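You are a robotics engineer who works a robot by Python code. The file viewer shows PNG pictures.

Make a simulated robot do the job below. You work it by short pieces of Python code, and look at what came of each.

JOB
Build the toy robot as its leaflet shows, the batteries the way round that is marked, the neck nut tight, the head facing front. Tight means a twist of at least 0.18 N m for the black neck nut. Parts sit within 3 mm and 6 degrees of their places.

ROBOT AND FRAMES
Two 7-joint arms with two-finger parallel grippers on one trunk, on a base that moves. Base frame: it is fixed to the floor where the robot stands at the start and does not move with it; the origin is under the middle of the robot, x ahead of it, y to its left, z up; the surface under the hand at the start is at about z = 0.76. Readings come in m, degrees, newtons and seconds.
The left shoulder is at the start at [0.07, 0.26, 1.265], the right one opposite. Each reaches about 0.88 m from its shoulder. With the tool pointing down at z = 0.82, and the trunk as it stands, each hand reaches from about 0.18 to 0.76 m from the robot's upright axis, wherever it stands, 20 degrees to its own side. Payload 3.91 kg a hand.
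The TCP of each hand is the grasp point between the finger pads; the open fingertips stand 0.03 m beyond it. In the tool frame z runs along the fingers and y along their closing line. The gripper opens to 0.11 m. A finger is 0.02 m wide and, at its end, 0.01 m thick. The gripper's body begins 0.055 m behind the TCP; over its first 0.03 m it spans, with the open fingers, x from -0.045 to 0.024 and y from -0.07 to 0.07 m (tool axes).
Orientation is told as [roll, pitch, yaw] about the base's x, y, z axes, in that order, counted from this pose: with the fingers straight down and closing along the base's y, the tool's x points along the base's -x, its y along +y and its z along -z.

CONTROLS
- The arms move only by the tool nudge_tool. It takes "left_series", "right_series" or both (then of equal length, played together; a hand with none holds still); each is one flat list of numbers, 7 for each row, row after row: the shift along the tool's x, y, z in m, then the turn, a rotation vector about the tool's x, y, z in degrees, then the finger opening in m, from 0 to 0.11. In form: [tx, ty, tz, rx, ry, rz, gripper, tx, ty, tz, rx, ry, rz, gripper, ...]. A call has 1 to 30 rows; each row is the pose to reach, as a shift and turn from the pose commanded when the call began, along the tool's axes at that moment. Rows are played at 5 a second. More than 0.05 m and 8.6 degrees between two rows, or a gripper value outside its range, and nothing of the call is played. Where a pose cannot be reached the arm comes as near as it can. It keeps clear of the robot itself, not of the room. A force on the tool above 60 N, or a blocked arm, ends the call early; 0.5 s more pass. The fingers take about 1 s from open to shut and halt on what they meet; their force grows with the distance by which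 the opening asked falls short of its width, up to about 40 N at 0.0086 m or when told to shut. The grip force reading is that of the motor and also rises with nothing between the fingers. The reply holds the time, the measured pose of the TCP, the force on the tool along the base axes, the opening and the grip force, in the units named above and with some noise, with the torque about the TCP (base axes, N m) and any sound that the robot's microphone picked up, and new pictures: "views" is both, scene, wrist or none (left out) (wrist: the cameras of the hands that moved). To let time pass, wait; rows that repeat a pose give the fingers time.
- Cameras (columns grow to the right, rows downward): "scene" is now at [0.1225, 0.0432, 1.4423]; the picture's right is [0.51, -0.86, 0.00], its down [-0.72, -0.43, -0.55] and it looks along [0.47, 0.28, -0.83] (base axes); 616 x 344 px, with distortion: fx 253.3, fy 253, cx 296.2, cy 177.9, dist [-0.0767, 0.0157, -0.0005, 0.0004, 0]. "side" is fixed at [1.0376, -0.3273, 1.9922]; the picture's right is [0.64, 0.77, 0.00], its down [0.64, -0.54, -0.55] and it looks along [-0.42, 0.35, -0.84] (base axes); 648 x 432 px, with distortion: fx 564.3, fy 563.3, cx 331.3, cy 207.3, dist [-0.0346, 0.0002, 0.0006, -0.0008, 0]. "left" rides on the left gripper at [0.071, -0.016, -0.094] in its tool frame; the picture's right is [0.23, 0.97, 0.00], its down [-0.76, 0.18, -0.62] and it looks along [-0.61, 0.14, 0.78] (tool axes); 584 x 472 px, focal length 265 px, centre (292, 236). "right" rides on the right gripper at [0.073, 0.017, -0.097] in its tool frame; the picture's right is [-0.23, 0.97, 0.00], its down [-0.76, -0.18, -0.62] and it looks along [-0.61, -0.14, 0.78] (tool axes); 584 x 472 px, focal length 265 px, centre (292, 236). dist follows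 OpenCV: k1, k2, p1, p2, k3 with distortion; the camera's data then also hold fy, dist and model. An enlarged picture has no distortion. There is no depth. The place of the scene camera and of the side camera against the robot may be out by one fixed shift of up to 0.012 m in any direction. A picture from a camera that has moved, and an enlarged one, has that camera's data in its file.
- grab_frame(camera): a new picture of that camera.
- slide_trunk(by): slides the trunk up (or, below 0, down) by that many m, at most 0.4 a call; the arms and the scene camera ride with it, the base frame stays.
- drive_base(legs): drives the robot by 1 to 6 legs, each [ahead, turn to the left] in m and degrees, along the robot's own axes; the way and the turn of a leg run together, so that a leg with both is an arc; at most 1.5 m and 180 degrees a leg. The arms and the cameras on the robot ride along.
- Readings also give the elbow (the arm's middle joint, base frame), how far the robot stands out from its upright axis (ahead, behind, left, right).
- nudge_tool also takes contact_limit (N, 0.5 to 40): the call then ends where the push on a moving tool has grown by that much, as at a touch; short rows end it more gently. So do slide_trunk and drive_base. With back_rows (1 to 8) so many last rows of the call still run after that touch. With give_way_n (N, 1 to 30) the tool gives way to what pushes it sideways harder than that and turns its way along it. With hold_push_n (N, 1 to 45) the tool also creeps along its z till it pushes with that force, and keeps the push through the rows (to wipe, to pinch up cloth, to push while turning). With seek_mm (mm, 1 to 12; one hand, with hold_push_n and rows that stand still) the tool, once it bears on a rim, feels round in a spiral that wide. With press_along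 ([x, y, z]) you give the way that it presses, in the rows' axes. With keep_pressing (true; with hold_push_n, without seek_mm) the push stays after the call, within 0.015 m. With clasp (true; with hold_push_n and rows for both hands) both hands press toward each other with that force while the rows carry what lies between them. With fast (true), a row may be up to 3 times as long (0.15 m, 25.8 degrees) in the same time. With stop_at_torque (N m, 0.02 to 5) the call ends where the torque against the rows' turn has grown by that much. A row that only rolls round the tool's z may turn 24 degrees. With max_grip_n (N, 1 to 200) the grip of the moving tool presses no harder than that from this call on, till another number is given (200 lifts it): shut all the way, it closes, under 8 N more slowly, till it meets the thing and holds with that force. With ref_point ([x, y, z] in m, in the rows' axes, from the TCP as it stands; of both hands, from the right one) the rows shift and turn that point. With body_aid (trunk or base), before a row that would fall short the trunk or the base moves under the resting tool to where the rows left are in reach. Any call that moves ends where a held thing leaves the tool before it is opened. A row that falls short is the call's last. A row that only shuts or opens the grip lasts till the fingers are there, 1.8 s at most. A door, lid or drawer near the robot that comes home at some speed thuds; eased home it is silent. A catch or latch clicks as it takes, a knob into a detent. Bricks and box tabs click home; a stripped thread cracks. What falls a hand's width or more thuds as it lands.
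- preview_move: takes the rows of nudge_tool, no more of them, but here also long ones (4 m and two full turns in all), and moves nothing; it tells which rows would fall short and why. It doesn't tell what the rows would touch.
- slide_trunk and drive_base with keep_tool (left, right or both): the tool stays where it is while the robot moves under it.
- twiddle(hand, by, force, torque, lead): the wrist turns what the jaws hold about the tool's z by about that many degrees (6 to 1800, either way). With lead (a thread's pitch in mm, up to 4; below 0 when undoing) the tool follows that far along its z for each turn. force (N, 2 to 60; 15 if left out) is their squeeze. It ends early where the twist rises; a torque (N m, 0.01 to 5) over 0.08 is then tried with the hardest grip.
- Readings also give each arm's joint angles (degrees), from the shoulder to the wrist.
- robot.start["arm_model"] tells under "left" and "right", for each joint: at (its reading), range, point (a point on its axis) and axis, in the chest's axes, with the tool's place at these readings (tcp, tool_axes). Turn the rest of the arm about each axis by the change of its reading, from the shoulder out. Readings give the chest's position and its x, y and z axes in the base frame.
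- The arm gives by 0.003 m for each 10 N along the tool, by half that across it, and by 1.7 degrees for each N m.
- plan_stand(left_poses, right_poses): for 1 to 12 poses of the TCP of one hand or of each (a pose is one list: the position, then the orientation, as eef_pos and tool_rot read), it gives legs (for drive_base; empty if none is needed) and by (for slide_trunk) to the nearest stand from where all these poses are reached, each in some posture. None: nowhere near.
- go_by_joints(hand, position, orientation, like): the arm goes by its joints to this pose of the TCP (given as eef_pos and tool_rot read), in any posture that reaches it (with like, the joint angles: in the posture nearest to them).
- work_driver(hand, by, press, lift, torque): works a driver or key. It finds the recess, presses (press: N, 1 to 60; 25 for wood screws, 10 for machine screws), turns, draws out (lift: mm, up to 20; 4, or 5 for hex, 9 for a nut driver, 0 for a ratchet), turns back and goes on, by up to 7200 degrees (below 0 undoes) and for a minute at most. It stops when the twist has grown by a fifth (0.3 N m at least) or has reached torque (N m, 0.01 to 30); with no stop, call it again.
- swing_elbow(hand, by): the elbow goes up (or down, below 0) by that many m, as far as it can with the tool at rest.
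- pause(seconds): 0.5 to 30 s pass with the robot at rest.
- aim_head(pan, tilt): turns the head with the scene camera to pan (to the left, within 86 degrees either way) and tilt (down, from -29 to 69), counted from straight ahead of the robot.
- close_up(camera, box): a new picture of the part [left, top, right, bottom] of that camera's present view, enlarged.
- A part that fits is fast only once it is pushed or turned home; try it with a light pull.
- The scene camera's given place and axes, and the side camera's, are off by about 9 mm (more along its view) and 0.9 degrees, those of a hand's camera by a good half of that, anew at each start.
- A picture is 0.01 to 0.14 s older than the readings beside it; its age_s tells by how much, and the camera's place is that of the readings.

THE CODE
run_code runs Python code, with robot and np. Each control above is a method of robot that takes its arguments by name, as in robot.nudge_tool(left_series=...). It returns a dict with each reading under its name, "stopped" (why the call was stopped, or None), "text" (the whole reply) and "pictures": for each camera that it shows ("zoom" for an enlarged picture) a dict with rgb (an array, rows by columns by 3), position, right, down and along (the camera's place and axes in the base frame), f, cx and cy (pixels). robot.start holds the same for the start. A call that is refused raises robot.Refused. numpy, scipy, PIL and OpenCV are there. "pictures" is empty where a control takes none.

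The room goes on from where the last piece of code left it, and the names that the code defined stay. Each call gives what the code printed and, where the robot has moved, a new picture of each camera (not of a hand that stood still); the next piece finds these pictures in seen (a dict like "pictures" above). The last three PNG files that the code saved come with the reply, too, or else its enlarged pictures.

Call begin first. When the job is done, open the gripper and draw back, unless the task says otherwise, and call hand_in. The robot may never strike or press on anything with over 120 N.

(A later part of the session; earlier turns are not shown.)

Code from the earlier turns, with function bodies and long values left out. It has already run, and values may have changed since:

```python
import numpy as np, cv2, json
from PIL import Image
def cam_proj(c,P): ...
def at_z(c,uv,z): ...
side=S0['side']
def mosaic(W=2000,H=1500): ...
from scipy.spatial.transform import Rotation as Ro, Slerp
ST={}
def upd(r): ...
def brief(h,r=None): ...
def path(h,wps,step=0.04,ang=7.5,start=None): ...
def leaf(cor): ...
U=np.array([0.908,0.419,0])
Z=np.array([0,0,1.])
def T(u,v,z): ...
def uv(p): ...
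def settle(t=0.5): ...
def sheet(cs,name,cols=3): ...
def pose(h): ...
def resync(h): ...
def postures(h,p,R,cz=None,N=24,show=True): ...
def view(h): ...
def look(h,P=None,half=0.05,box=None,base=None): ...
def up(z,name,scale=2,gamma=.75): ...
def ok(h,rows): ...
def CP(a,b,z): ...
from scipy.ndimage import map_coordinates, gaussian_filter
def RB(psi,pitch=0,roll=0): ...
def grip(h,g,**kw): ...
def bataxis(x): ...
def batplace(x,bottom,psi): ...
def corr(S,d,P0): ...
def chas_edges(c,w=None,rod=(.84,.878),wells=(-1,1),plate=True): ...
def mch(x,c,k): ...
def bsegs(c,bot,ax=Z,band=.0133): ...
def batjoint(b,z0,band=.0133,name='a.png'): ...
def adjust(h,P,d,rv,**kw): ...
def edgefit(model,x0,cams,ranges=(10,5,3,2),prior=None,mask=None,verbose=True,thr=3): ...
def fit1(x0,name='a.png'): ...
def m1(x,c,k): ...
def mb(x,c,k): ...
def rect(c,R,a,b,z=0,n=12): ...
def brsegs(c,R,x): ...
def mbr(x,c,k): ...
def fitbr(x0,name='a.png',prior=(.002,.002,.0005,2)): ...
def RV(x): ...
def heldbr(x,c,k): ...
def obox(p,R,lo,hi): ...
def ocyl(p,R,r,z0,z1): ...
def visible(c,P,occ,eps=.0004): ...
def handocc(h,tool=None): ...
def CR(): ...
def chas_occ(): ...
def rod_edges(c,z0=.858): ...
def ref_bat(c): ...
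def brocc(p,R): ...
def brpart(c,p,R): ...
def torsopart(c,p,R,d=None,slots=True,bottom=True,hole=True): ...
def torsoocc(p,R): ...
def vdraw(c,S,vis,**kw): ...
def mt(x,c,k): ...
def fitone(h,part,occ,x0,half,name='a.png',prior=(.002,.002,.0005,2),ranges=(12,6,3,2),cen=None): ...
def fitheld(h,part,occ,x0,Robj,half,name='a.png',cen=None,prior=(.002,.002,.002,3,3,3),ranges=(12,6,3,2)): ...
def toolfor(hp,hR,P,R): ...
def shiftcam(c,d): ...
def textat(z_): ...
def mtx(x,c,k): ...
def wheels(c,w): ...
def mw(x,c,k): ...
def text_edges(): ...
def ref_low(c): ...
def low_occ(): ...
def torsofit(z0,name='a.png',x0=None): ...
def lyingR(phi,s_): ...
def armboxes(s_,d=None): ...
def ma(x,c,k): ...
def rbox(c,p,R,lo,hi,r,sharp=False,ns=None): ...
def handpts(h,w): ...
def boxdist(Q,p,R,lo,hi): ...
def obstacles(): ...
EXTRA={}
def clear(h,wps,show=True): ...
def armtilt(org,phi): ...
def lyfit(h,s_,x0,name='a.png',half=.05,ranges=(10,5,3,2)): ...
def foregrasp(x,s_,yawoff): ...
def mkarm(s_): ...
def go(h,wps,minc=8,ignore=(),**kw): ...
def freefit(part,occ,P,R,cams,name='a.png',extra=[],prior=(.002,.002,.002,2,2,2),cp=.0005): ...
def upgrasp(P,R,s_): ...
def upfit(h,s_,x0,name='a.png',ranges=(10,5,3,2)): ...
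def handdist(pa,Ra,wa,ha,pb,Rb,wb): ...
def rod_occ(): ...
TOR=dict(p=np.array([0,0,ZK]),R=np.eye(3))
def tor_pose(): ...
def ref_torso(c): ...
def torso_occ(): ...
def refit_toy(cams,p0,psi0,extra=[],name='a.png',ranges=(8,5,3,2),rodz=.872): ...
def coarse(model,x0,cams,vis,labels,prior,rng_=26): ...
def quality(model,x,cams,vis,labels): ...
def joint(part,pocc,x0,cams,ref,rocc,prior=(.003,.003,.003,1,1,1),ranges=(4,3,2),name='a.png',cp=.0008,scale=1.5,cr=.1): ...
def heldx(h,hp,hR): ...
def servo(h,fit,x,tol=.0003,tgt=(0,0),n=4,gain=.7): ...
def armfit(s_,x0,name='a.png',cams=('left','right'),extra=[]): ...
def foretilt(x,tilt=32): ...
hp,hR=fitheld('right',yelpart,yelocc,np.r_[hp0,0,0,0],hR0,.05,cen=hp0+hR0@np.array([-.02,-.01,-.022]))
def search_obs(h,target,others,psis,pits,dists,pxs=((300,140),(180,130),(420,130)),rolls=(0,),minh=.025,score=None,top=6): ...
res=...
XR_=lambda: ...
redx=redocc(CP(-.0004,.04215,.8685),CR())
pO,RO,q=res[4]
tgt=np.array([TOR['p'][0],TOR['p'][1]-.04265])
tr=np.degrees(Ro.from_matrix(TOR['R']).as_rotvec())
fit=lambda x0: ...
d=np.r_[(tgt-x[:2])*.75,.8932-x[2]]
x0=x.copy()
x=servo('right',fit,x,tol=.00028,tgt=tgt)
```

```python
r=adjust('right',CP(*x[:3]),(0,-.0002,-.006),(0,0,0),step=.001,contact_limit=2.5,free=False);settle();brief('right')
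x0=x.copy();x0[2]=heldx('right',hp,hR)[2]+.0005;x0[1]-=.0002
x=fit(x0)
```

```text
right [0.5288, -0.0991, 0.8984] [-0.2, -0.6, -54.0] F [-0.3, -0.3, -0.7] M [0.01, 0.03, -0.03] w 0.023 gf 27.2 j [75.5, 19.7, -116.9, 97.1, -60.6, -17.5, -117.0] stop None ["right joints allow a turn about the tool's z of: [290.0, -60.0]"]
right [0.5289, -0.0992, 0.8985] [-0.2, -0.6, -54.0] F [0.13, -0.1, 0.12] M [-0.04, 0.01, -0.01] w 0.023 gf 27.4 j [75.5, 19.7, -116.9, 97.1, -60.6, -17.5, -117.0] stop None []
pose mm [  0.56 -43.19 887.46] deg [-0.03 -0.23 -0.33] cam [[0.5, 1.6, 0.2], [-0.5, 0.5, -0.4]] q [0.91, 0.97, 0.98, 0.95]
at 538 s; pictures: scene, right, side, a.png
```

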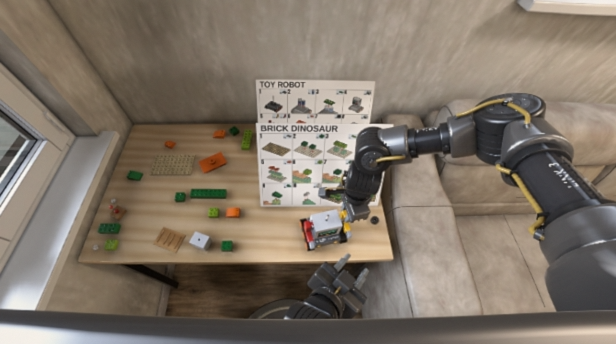

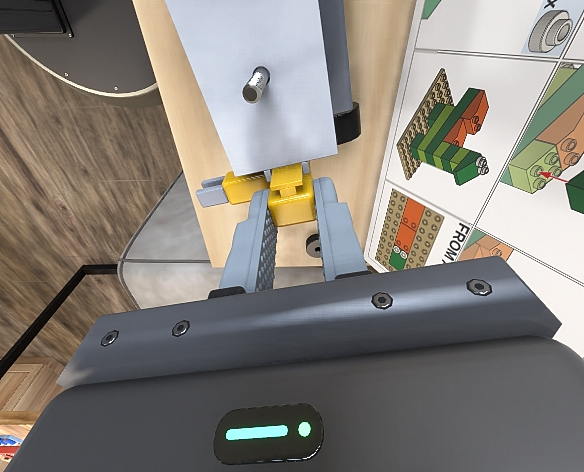

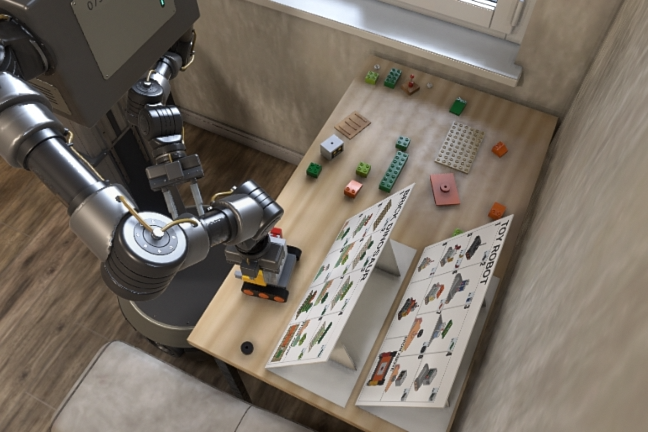

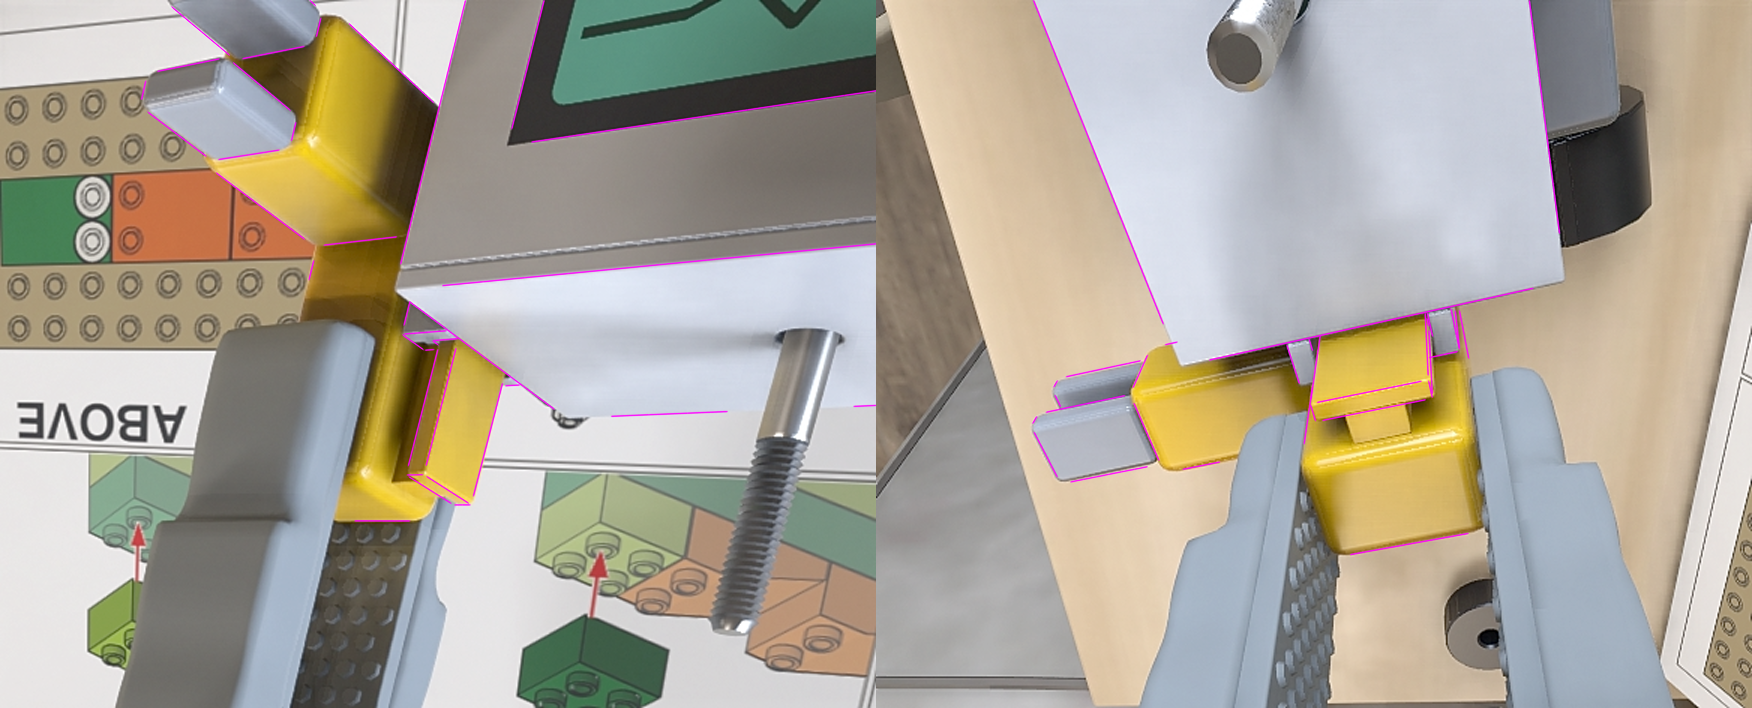

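```python
r=adjust('right',CP(*x[:3]),(-.0003,.0001,-.014),(0,0,0),step=.002,contact_limit=3,free=False);settle();brief('right')
if not r['stopped']:
    r=adjust('right',CP(*x[:3]),(0,0,-.008),(0,0,0),step=.001,contact_limit=3,free=False,check=False);settle();brief('right')
x0=x.copy();x0[2]=heldx('right',hp,hR)[2]+.0005
x=fit(x0)
```

```text
right [0.5273, -0.1009, 0.8846] [-0.1, -0.9, -54.0] F [-0.3, 0.5, -0.8] M [0.0, 0.02, -0.03] w 0.023 gf 27.6 j [73.9, 19.4, -117.4, 95.2, -59.2, -18.2, -118.5] stop None ["right joints allow a turn about the tool's z of: [300.0, -60.0]"]
right [0.5273, -0.1009, 0.8845] [-0.1, -0.7, -53.9] F [-0.05, 0.13, -0.14] M [0.01, -0.01, 0.01] w 0.023 gf 27.3 j [73.9, 19.4, -117.4, 95.1, -59.2, -18.1, -118.6] stop None []
right [0.5275, -0.0985, 0.879] [-0.1, -0.7, -53.9] F [0.2, 0.5, 0.8] M [0.03, 0.0, 0.0] w 0.023 gf 27.2 j [73.5, 19.1, -117.5, 94.3, -58.8, -18.2, -119.1] stop stopped in row 7 (right hand): the force on the tool changed by as much as was asked; the commanded pose now lies on the row's line, as far along as the tool got ["right joints allow a turn about the tool's z of: [300.0, -60.0]", "stopped in row 7 (right hand): the force on the tool changed by as much as was asked; the commanded pose now lies on the row's line, as far along as the tool got"]
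right [0.5275, -0.0984, 0.879] [-0.1, -0.7, -53.9] F [-0.08, 0.11, 0.66] M [0.04, 0.0, 0.03] w 0.023 gf 27.4 j [73.5, 19.1, -117.5, 94.3, -58.8, -18.2, -119.1] stop None []
pose mm [  0.3  -42.53 868.82] deg [-0.09 -0.12 -0.  ] cam [[0.0, 1.8, 0.2], [-0.4, 1.2, -1.3]] q [1.0, 0.84, 0.96, 0.93]
at 543 s; pictures: scene, right, side, a.png
```

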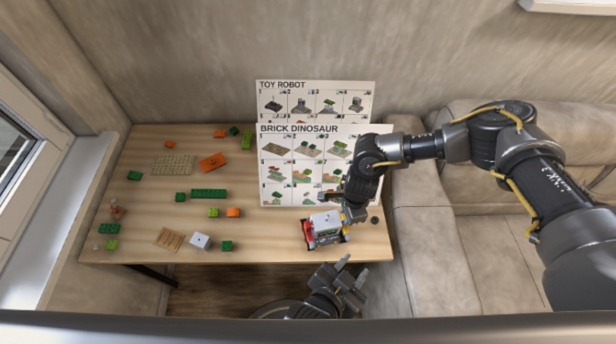

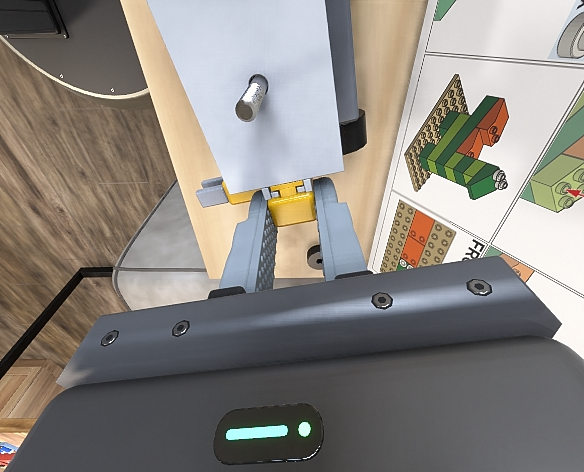

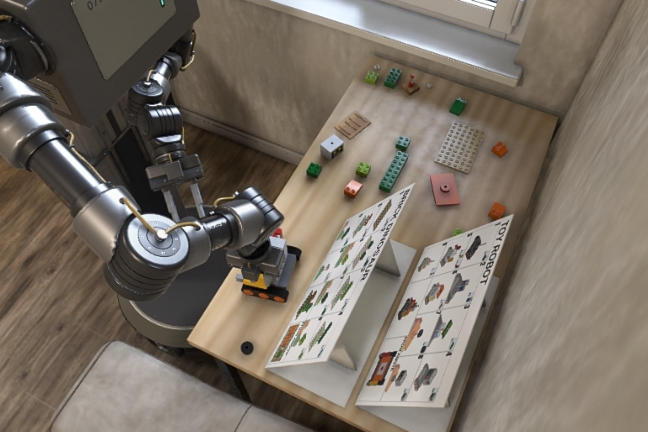

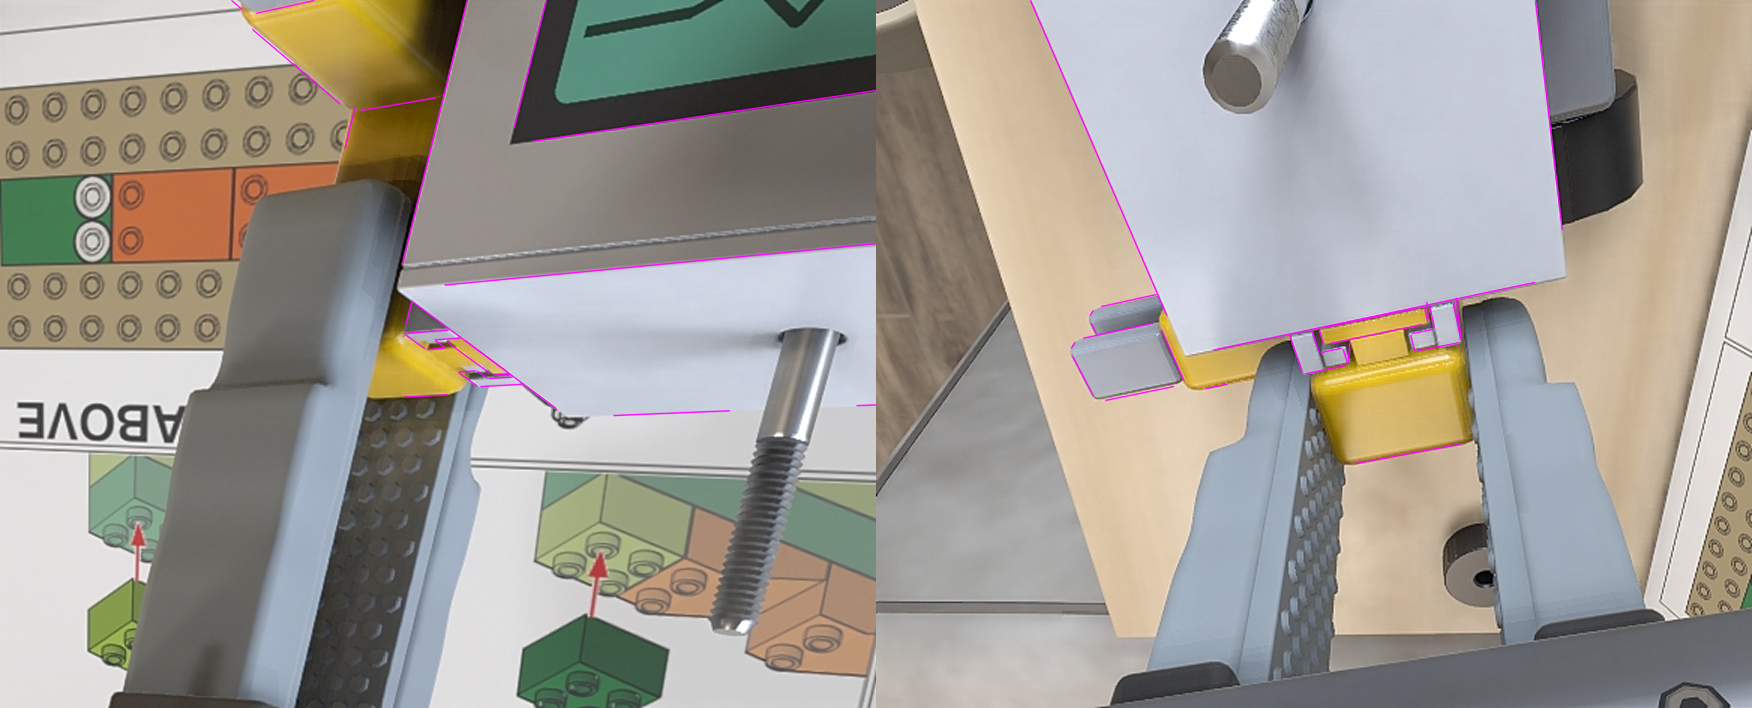

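```python
grip('right',.04);settle()
adjust('right',CP(0,0,0),(0,-.001,.05),(0,0,0),step=.01);settle()
x=fit(x)
XYEL=x.copy()
EXTRA['yelarm']=(CP(0,0,0),CR(),(-.062,-.0675,.818),(.012,-.049,.871))
import os,glob
print(glob.glob('*.png'));print(type(leaf),getattr(leaf,'shape',None),type(mosaic))
```

```text
right [0.5277, -0.0985, 0.8788] [-0.1, -0.7, -53.9] F [-0.12, -0.07, 0.36] M [-0.01, 0.02, 0.03] w 0.0401 gf 0.0 j [73.5, 19.1, -117.5, 94.3, -58.8, -18.2, -119.1] stop None ["right joints allow a turn about the tool's z of: [300.0, -60.0]"]
right [0.5278, -0.1002, 0.9308] [-0.1, -0.7, -53.9] F [-0.1, 0.3, 0.0] M [0.0, -0.02, -0.05] w 0.0401 gf 0.1 j [78.6, 20.8, -115.3, 101.9, -63.9, -16.4, -113.5] stop None ["right joints allow a turn about the tool's z of: [290.0, -60.0]"]
pose mm [  0.32 -42.69 868.63] deg [ 1.3  -0.62 -0.51] cam [[0.1, 1.8, 0.2], [-0.4, 0.4, -1.4]] q [0.91, 0.82, 0.97, 0.84]
['a.png', 'c.png', 'b.png']
<class 'function'> None <class 'function'>
at 547 s; pictures: scene, right, side, a.png
```

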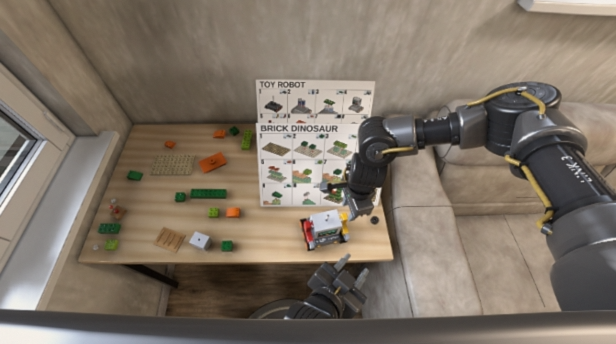

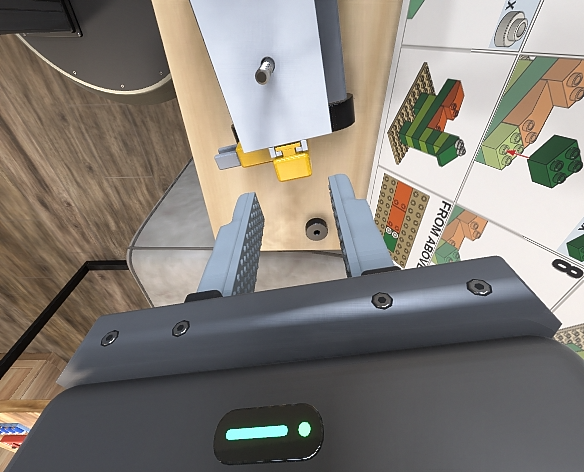

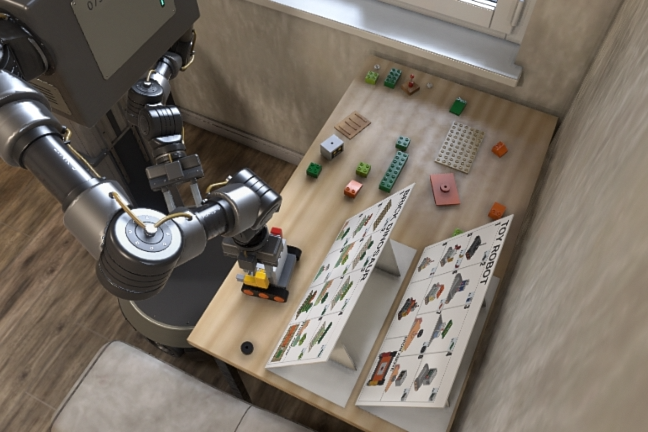

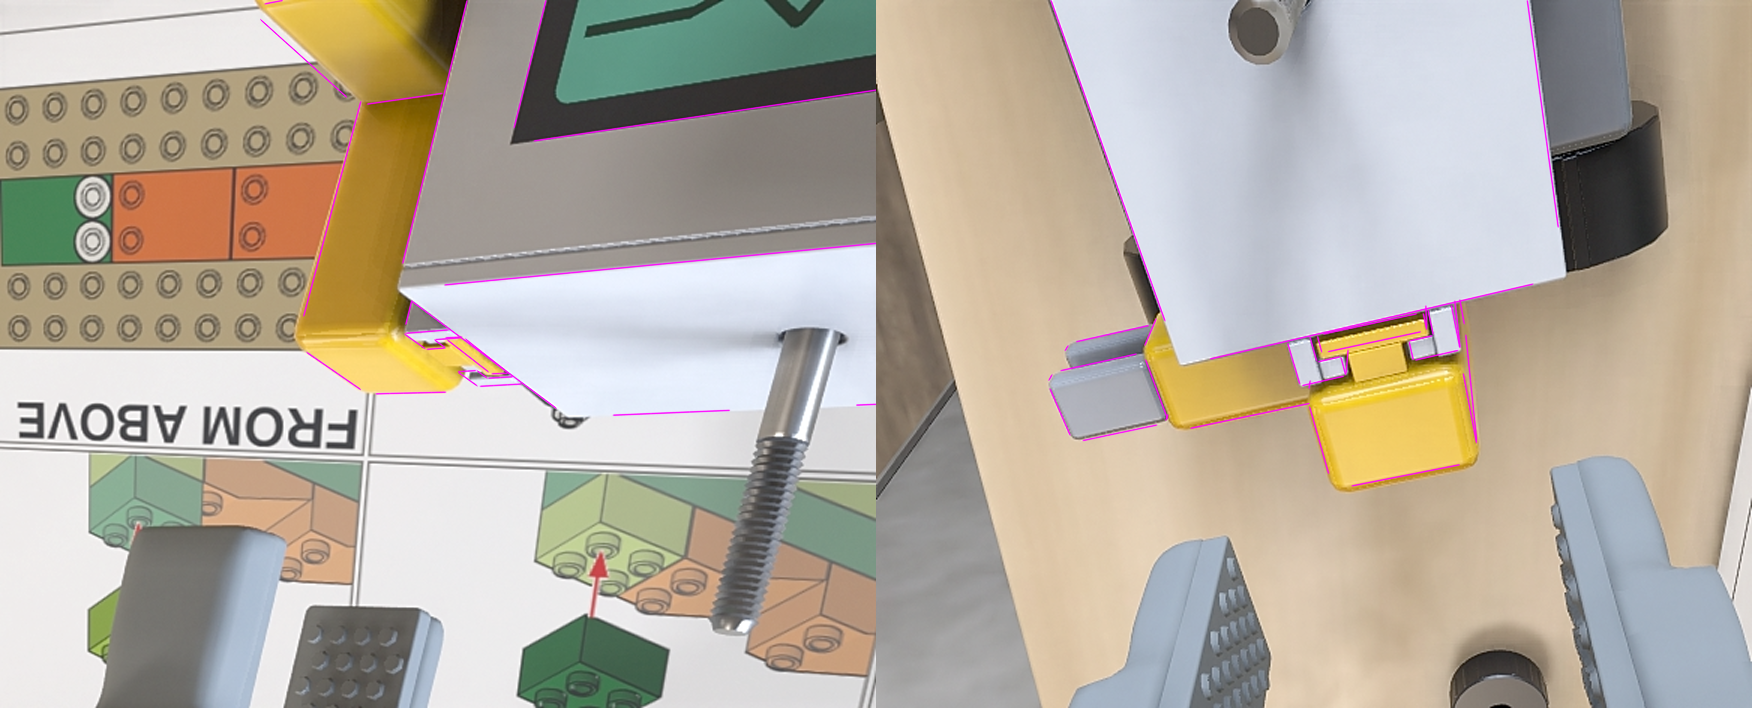

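```python
z=look('left',CP(0,0,.89),.025)
zz=np.linspace(.878,.907,581);
cam=z['position'];w=(cam-CP(0,0,.89));w[2]=0;w/=np.linalg.norm(w);e2=np.cross(Z,w)
g_=z['rgb'].astype(float).mean(2)
prof=[]
for off in np.linspace(-.002,.002,9):
    P=np.array([CP(0,0,q)+w*np.sqrt(.0028**2-off**2)+e2*off for q in zz]);q=cam_proj(z,P)
    pr=map_coordinates(g_,[q[:,1]-.5,q[:,0]-.5],order=1);m=(zz>.884)&(zz<.902);pp_=pr[m]-gaussian_filter(pr,25)[m]
    fr=np.linspace(400,1500,1101);A=np.abs(np.exp(-2j*np.pi*fr[:,None]*zz[m][None])@pp_);print(off,1000/fr[A.argmax()],round(A.max()))
zn=look('right',np.array([0.6033,-0.2036,0.7723]),.025)
sheet([up(z,2) if False else cv2.resize(z['rgb'],None,fx=1.5,fy=1.5,interpolation=cv2.INTER_CUBIC),cv2.resize(zn['rgb'],None,fx=1.5,fy=1.5,interpolation=cv2.INTER_CUBIC)],'a.png',2)
```

```text
-0.002 1.002004008016032 2929
-0.0015 1.001001001001001 2355
-0.001 1.001001001001001 1625
-0.0005 1.0309278350515463 839
0.0 1.0121457489878543 2679
0.0005 1.0141987829614605 2072
0.001 0.9900990099009901 1396
0.0015 0.9319664492078286 1490
0.002 0.9208103130755064 1345
at 547 s; pictures: a.png
```

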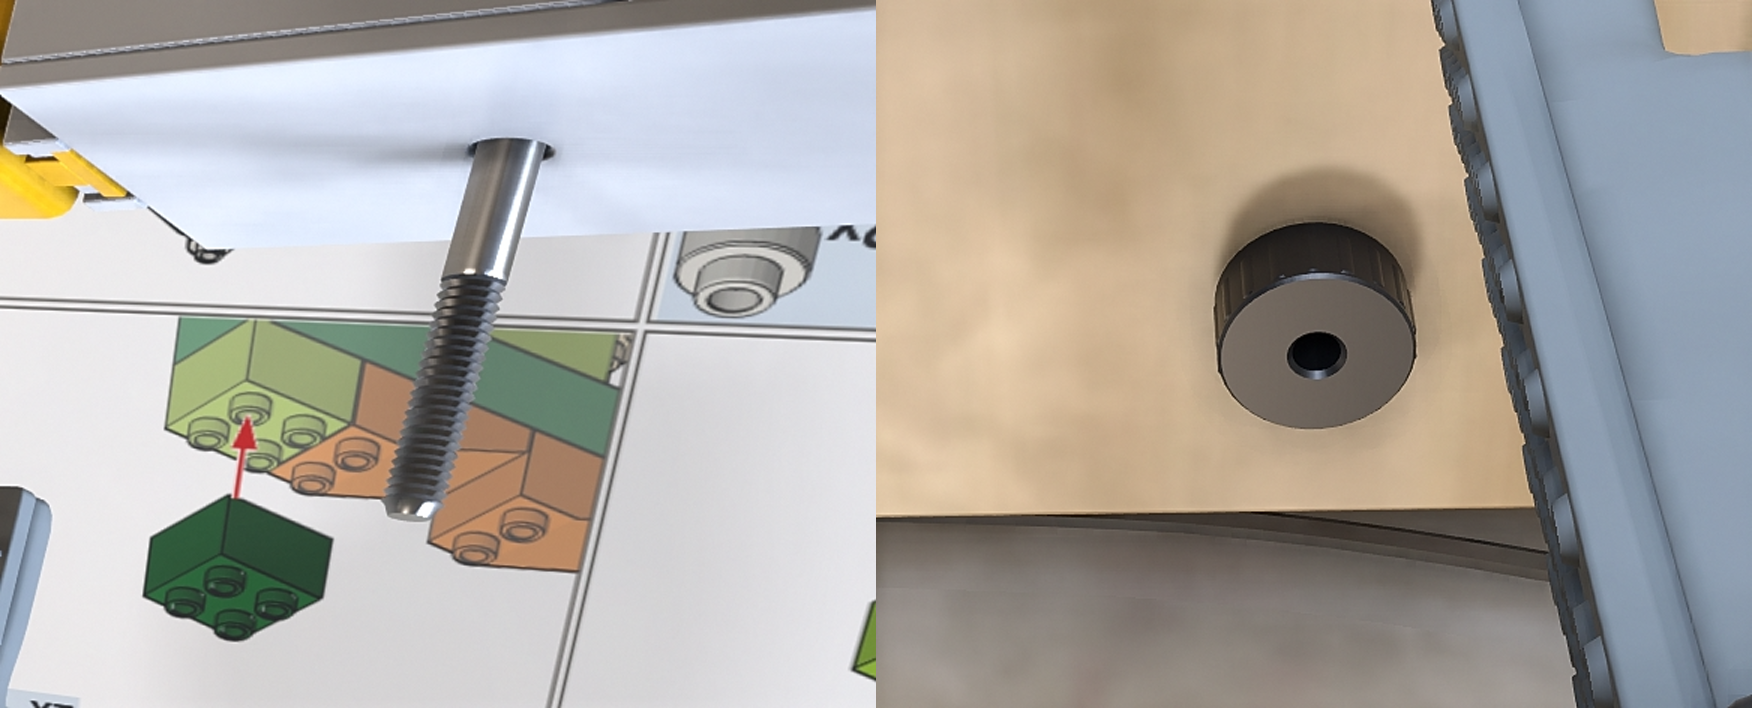

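```python
p,R=pose('left')
wps=[(T(.27,-.15,1.0),R,None),(T(.36,.05,1.02),RB(-40,-45),None),(T(.50,.15,1.05),RB(-50,-10),.09)]
clear('left',wps)
if ok('left',path('left',wps)): go('left',wps);settle()
o=np.array(side['position'])
m_=mosaic(1800,1350);Image.fromarray(m_).save('a.png')
```

```text
clear mm {}
clear mm {}
left [0.3916, 0.3438, 1.0481] [-0.1, -10.2, -49.8] F [-0.1, -0.4, 0.2] M [0.01, 0.02, 0.02] w 0.0903 gf 0.0 j [78.7, 49.5, -89.2, 107.6, -74.9, -6.5, 73.6] stop None ["left joints allow a turn about the tool's z of: [250.0, -100.0]"]
at 552 s; pictures: scene, left, side, a.png
```

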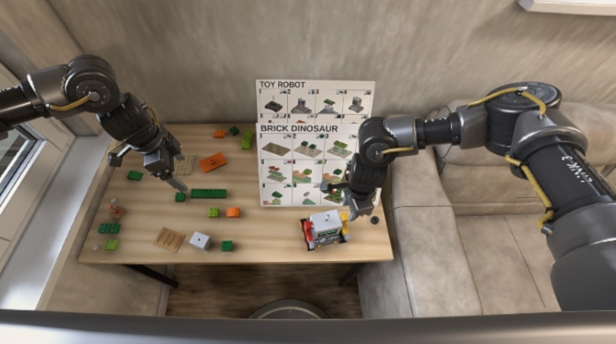

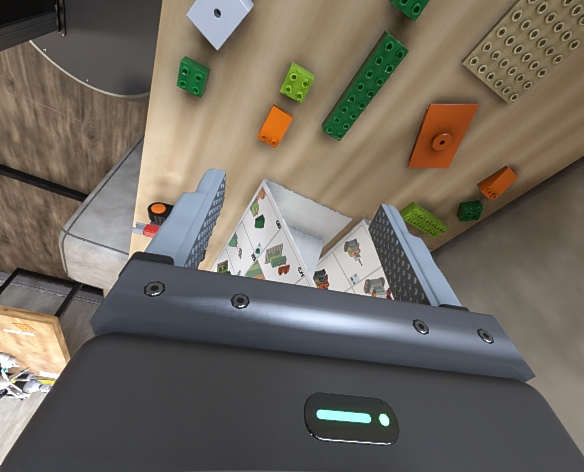

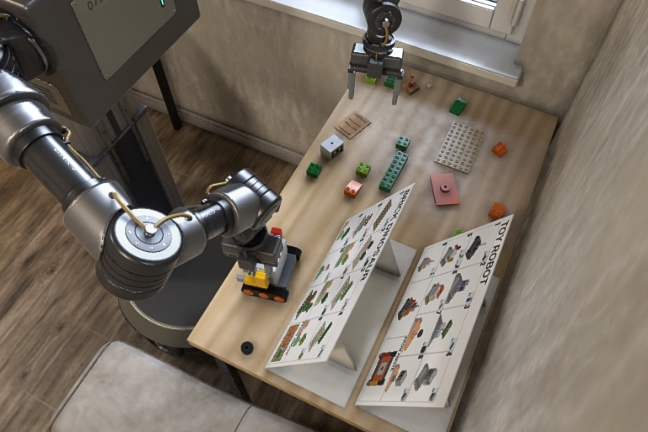

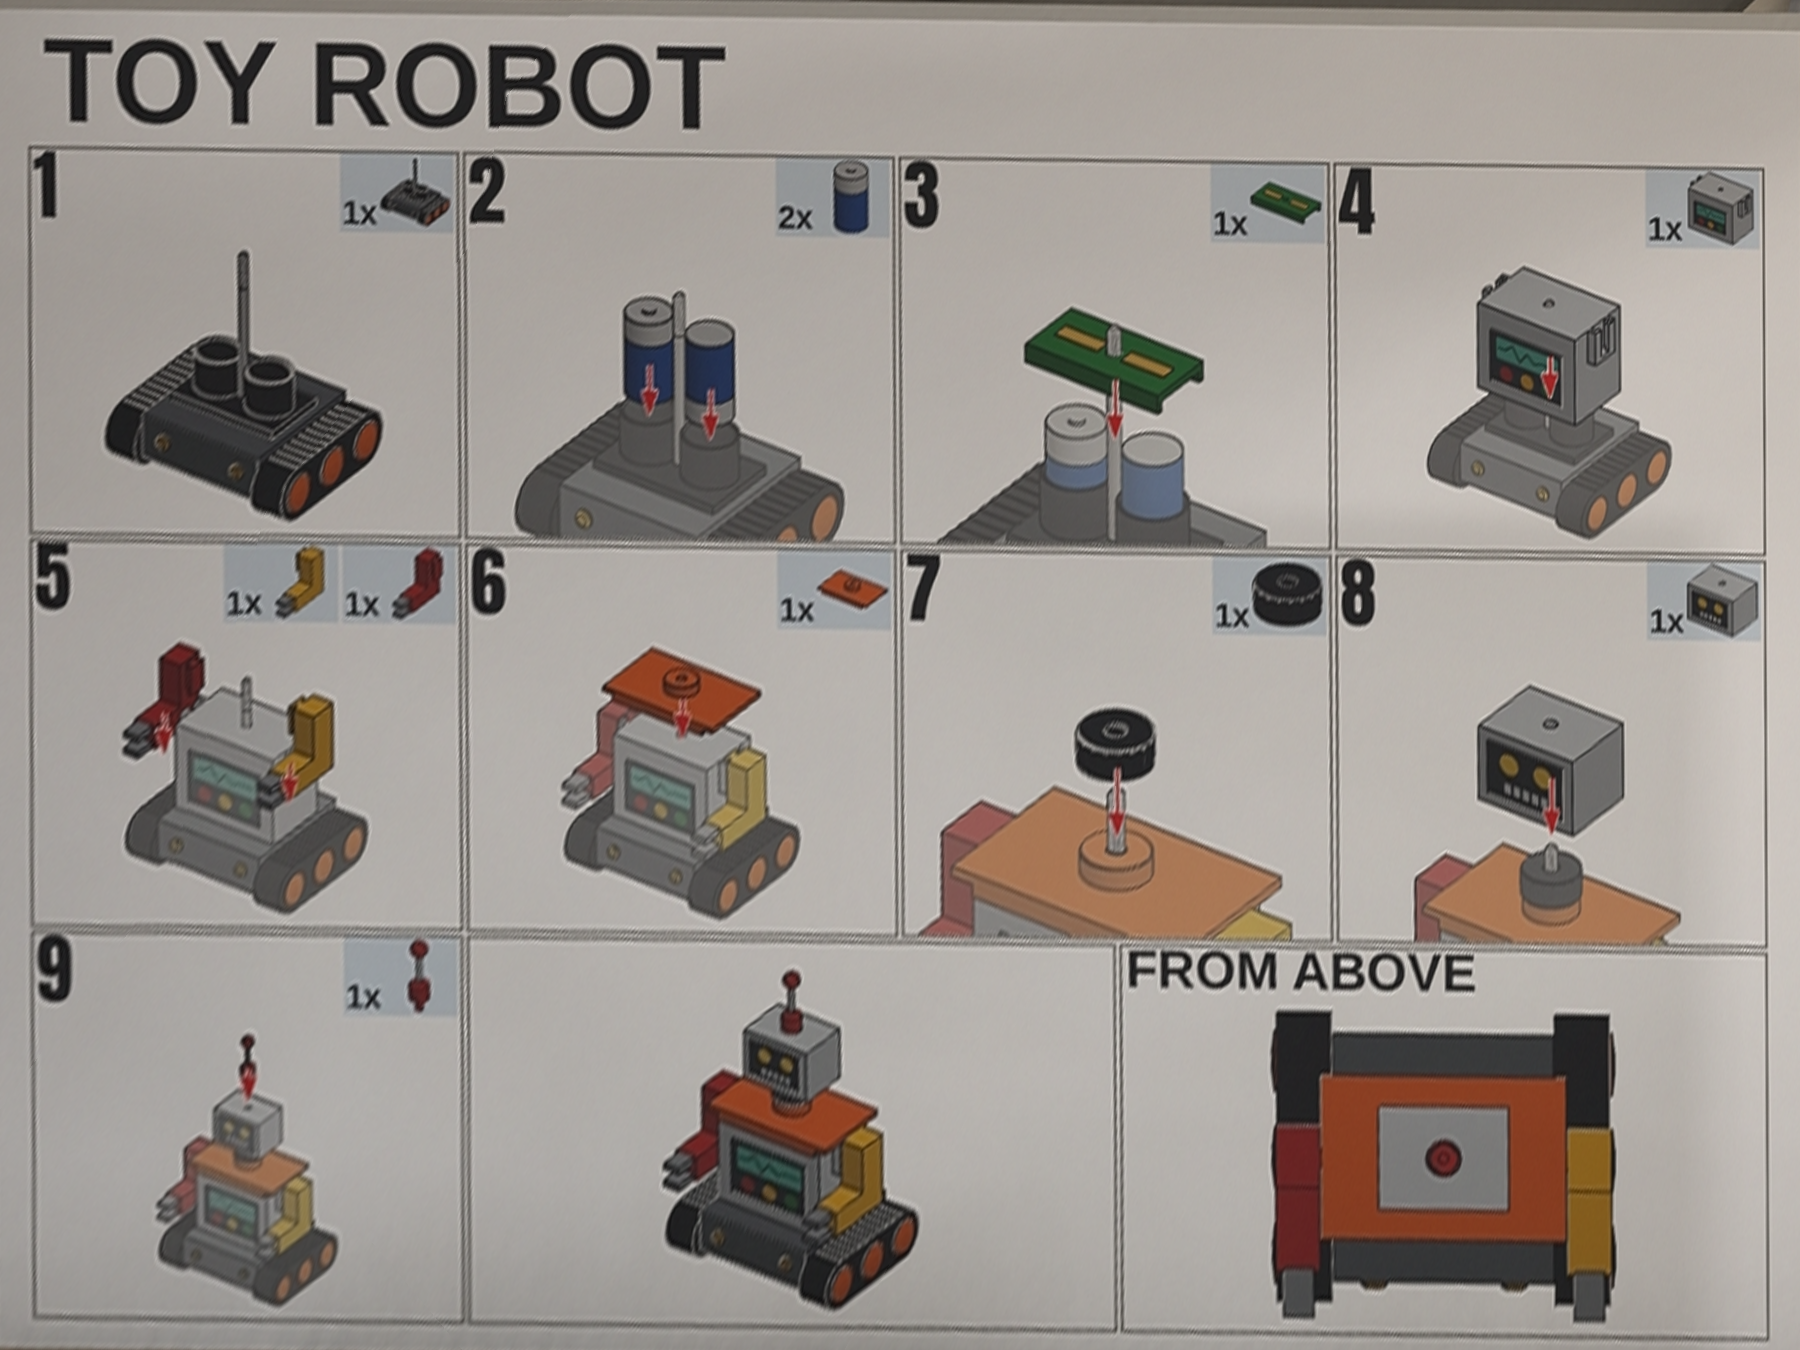

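```python
vP1=view('left');zP1=look('left',T(.707,.169,.77),.06,base=vP1);up(zP1,'a.png')
zH1=look('left',T(.382,.166,.79),.05,base=vP1);up(zH1,'b.png')
print(ST['chest_position'] if 'chest_position' in ST else [k for k in ST if 'chest' in k])
for cz in(1.385,1.30,1.25,1.185):
  for pit in(0,-10):
    print('cz',cz,'pit',pit);o=postures('left',T(.707,.169,.792),RB(-50,pit),cz=cz,N=8)
```

```text
['chest position', 'chest axes']
cz 1.385 pit 0
cz 1.385 pit -10
cz 1.3 pit 0
cz 1.3 pit -10
cz 1.25 pit 0
   [ 55.   7.   2.  26. -16. -81. -64.] mg 24 elbow uvz [0.41 0.16 1.06] j5 [0.63 0.18 0.99]
cz 1.25 pit -10
   [ 53.   3.  17.  31.  13. -82. -98.] mg 26 elbow uvz [0.4  0.14 1.05] j5 [0.63 0.17 0.99]
   [  76.   11. -147.   21.  -31.   49.   64.] mg 0 elbow uvz [0.44 0.17 1.13] j5 [0.65 0.17 1.03]
cz 1.185 pit 0
   [  55.    2.   -1.   39.   34.  -94. -108.] mg 21 elbow uvz [0.41 0.13 0.99] j5 [0.64 0.13 0.98]
   [  84.    8. -145.   26.  -51.   44.   55.] mg 2 elbow uvz [0.45 0.15 1.12] j5 [0.67 0.13 1.04]
cz 1.185 pit -10
   [ 59.  11.  13.  28. -54. -84. -35.] mg 26 elbow uvz [0.42 0.2  1.02] j5 [0.64 0.25 0.98]
   [ 51.   2.  12.  46.  16. -96. -98.] mg 19 elbow uvz [0.4  0.14 0.97] j5 [0.63 0.17 0.97]
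   [  84.   15. -129.   29.  -53.   38.   46.] mg 18 elbow uvz [0.45 0.19 1.12] j5 [0.67 0.17 1.04]
at 552 s; pictures: a.png, b.png
```

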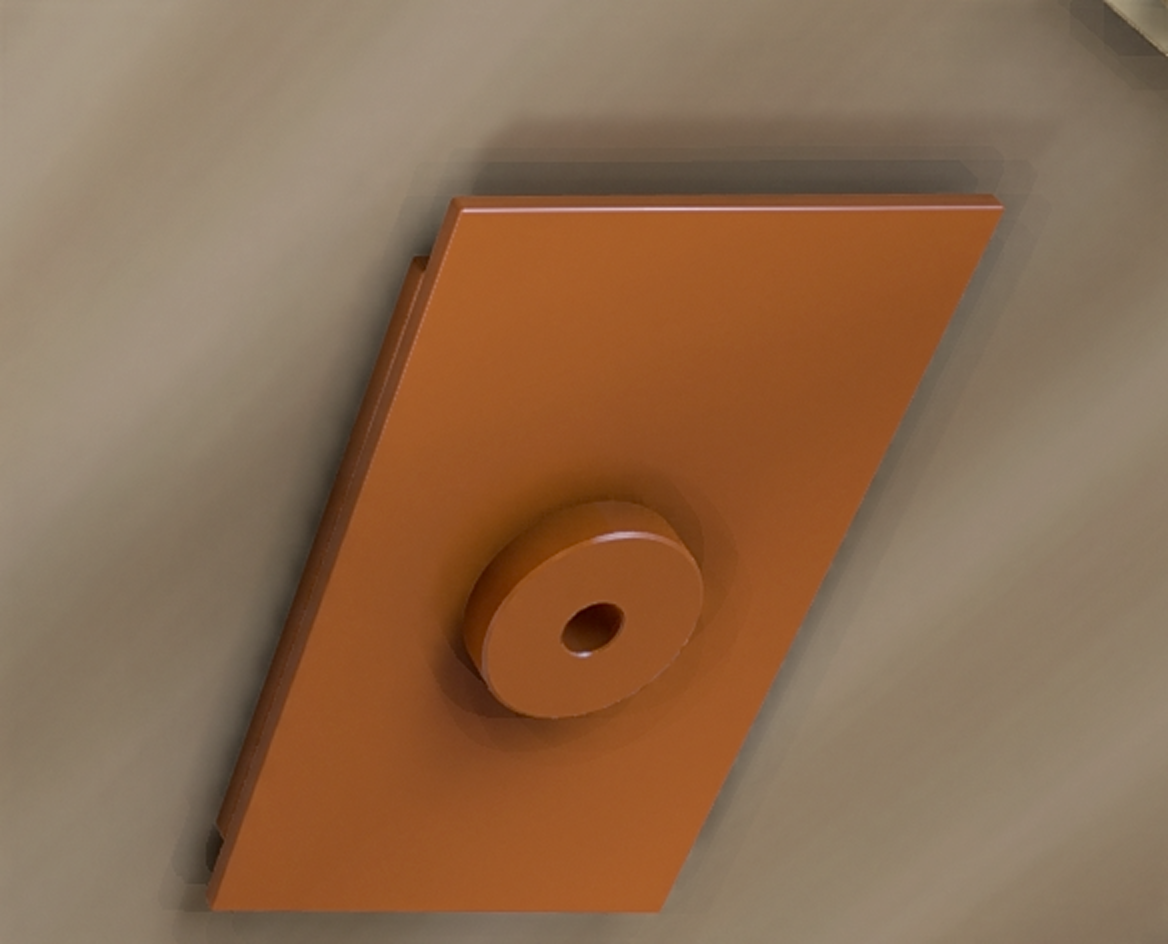

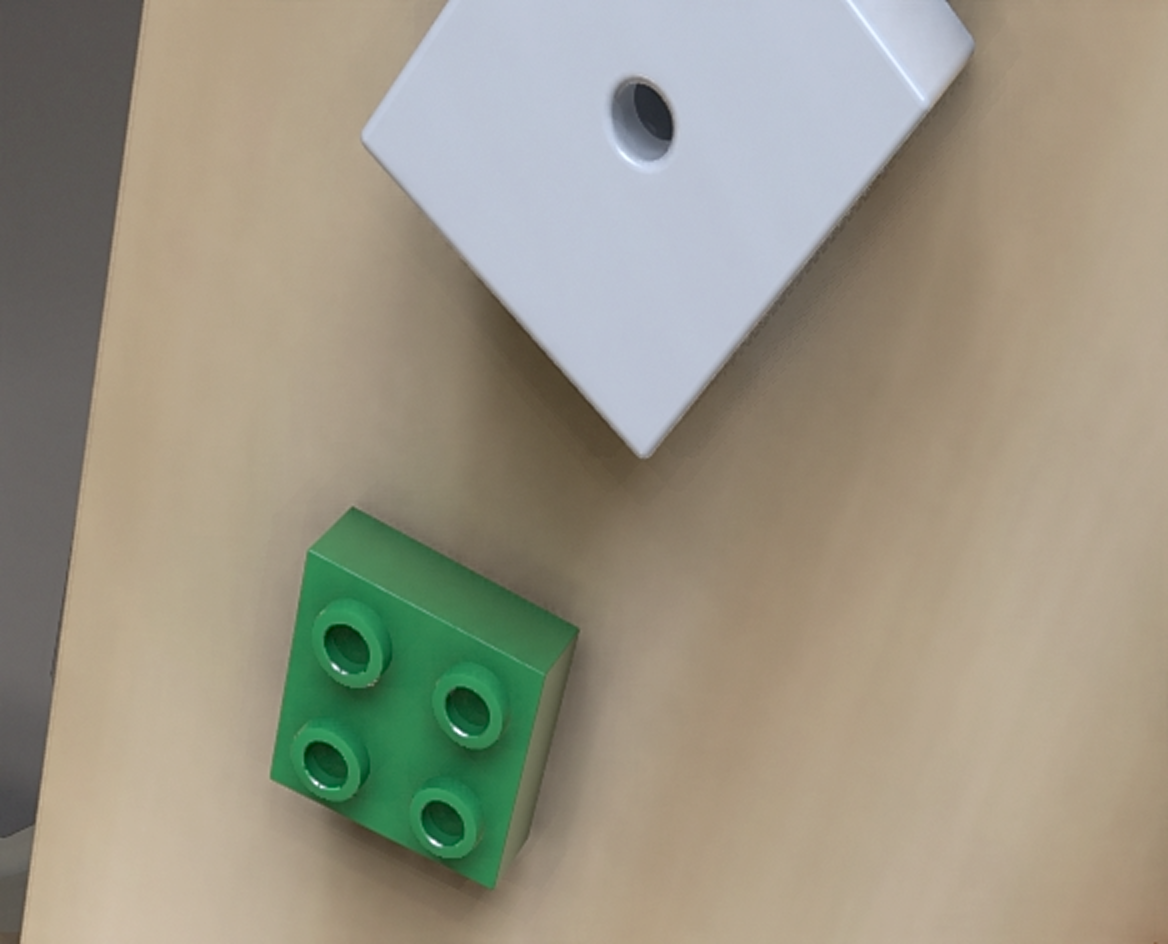

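```python
p,R=pose('right')
go('right',[(p+[0,0,.07],R,None),(T(.42,-.35,1.06),RB(260,0),None),(T(.43,-.42,1.12),RB(180,0),None)]);settle()
go('right',[(T(.44,-.50,1.18),RB(95,0),.06)]);settle()
p,R=pose('left');go('left',[(T(.55,.17,1.14),R,None)]);settle()
r=upd(robot.slide_trunk(by=-.2));settle();resync('left');resync('right');brief('left');brief('right');print(ST['chest position'],uv(ST['left_elbow']),uv(ST['right_elbow']))
```

```text
clear mm {}
right [0.5668, -0.2019, 1.1193] [-0.3, 0.0, -179.8] F [0.5, -1.0, 0.0] M [-0.01, 0.01, 0.02] w 0.0401 gf 0.0 j [105.4, 40.7, -114.7, 123.9, -71.4, 1.7, 13.6] stop None ["right joints allow a turn about the tool's z of: [150.0, -180.0]"]
clear mm {}
right [0.6089, -0.2693, 1.1805] [0.2, 0.4, 95.1] F [-0.2, -0.6, -0.3] M [-0.01, 0.0, -0.01] w 0.06 gf 0.0 j [119.6, 49.6, -121.7, 120.1, -73.9, 12.2, 84.6] stop None ["right joints allow a turn about the tool's z of: [80.0, -260.0]"]
clear mm {}
left [0.428, 0.3848, 1.1386] [-0.1, -10.2, -49.8] F [1.1, -0.6, 0.2] M [-0.01, -0.01, 0.01] w 0.0903 gf 0.0 j [101.3, 47.1, -106.1, 100.0, -71.4, 9.7, 71.1] stop None ["left joints allow a turn about the tool's z of: [250.0, -100.0]"]
left [0.429, 0.3839, 0.939] [-0.1, -10.2, -49.8] F [-0.11, 0.08, -0.19] M [0.02, -0.01, 0.01] w 0.0903 gf 0.0 j [101.8, 47.1, -107.1, 100.3, -70.6, 9.8, 71.3] stop None []
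right [0.6089, -0.269, 0.9817] [0.2, 0.4, 95.1] F [0.01, 0.13, 0.1] M [0.01, 0.01, 0.03] w 0.06 gf 0.0 j [119.9, 49.4, -122.6, 120.1, -73.1, 12.1, 84.7] stop None []
[0.0575, -0.12, 1.1901] [0.3634 0.3717 1.2398] [ 0.2916 -0.672   1.3072]
at 566 s; pictures: scene, right, left, side
```

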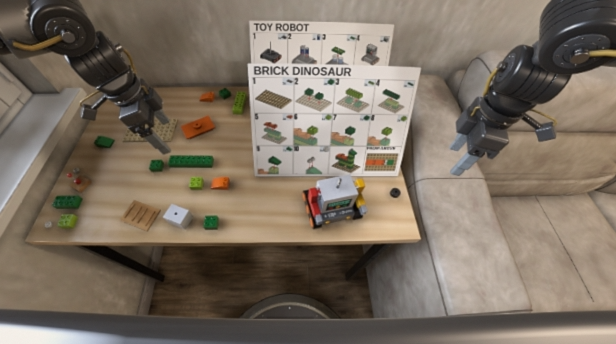

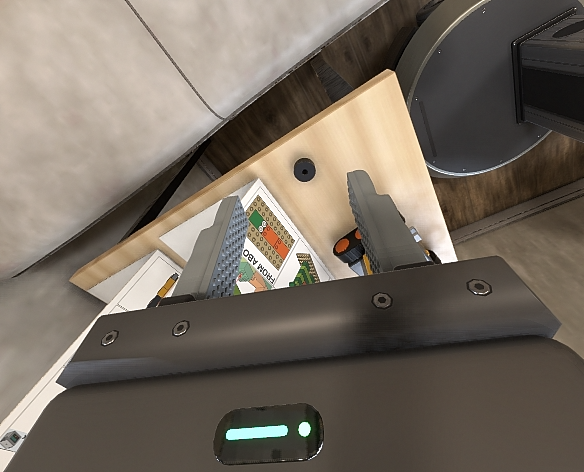

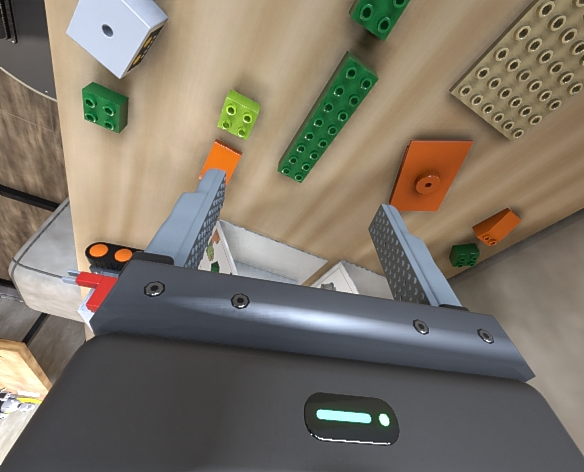

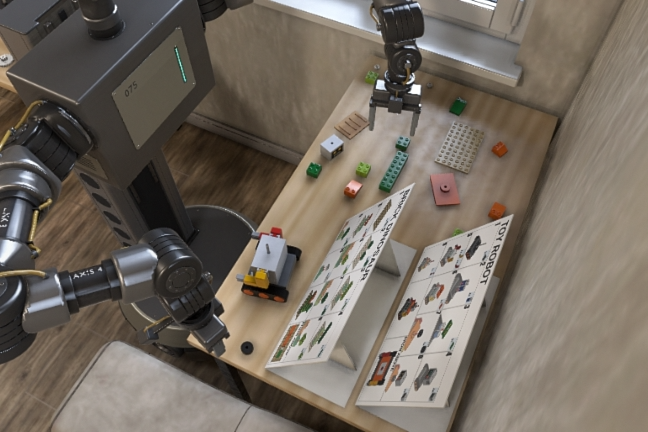

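```python
zP2=look('left',T(.707,.169,.77),.06)
K=[at_z(zP1,(a/2,b/2),.769) for a,b in((458,210),(1002,208),(660,911),(213,910))]
cen=np.mean(K,0);e=(K[2]+K[3])/2-(K[0]+K[1])/2;phiP=np.degrees(np.arctan2(e[1],e[0]))
print(cen,uv(cen),phiP,[round(np.linalg.norm(K[i]-K[(i+1)%4]),4) for i in range(4)])
wps=[(cen+[0,0,.10]-.02*U,RB(phiP,0),.09)]
clear('left',wps);print(ok('left',path('left',wps+[(cen+[0,0,.024],RB(phiP,0),.09)])))
```

```text
[0.5879 0.4441 0.769 ] [0.7199 0.157  0.769 ] -35.57283940798964 [np.float64(0.0631), np.float64(0.0975), np.float64(0.0628), np.float64(0.0979)]
clear mm {}
PREVIEW left hand would fall short: row 7 (row 7: joint 3 at its end (1 is at the shoulder); short by 0.025 m and 0.0 degrees; another posture of the arm reaches the last pose; with body_aid the robot looks for a place from which the rows are in reach)
False
at 566 s; pictures: scene, side, 1070_zoom.png
```

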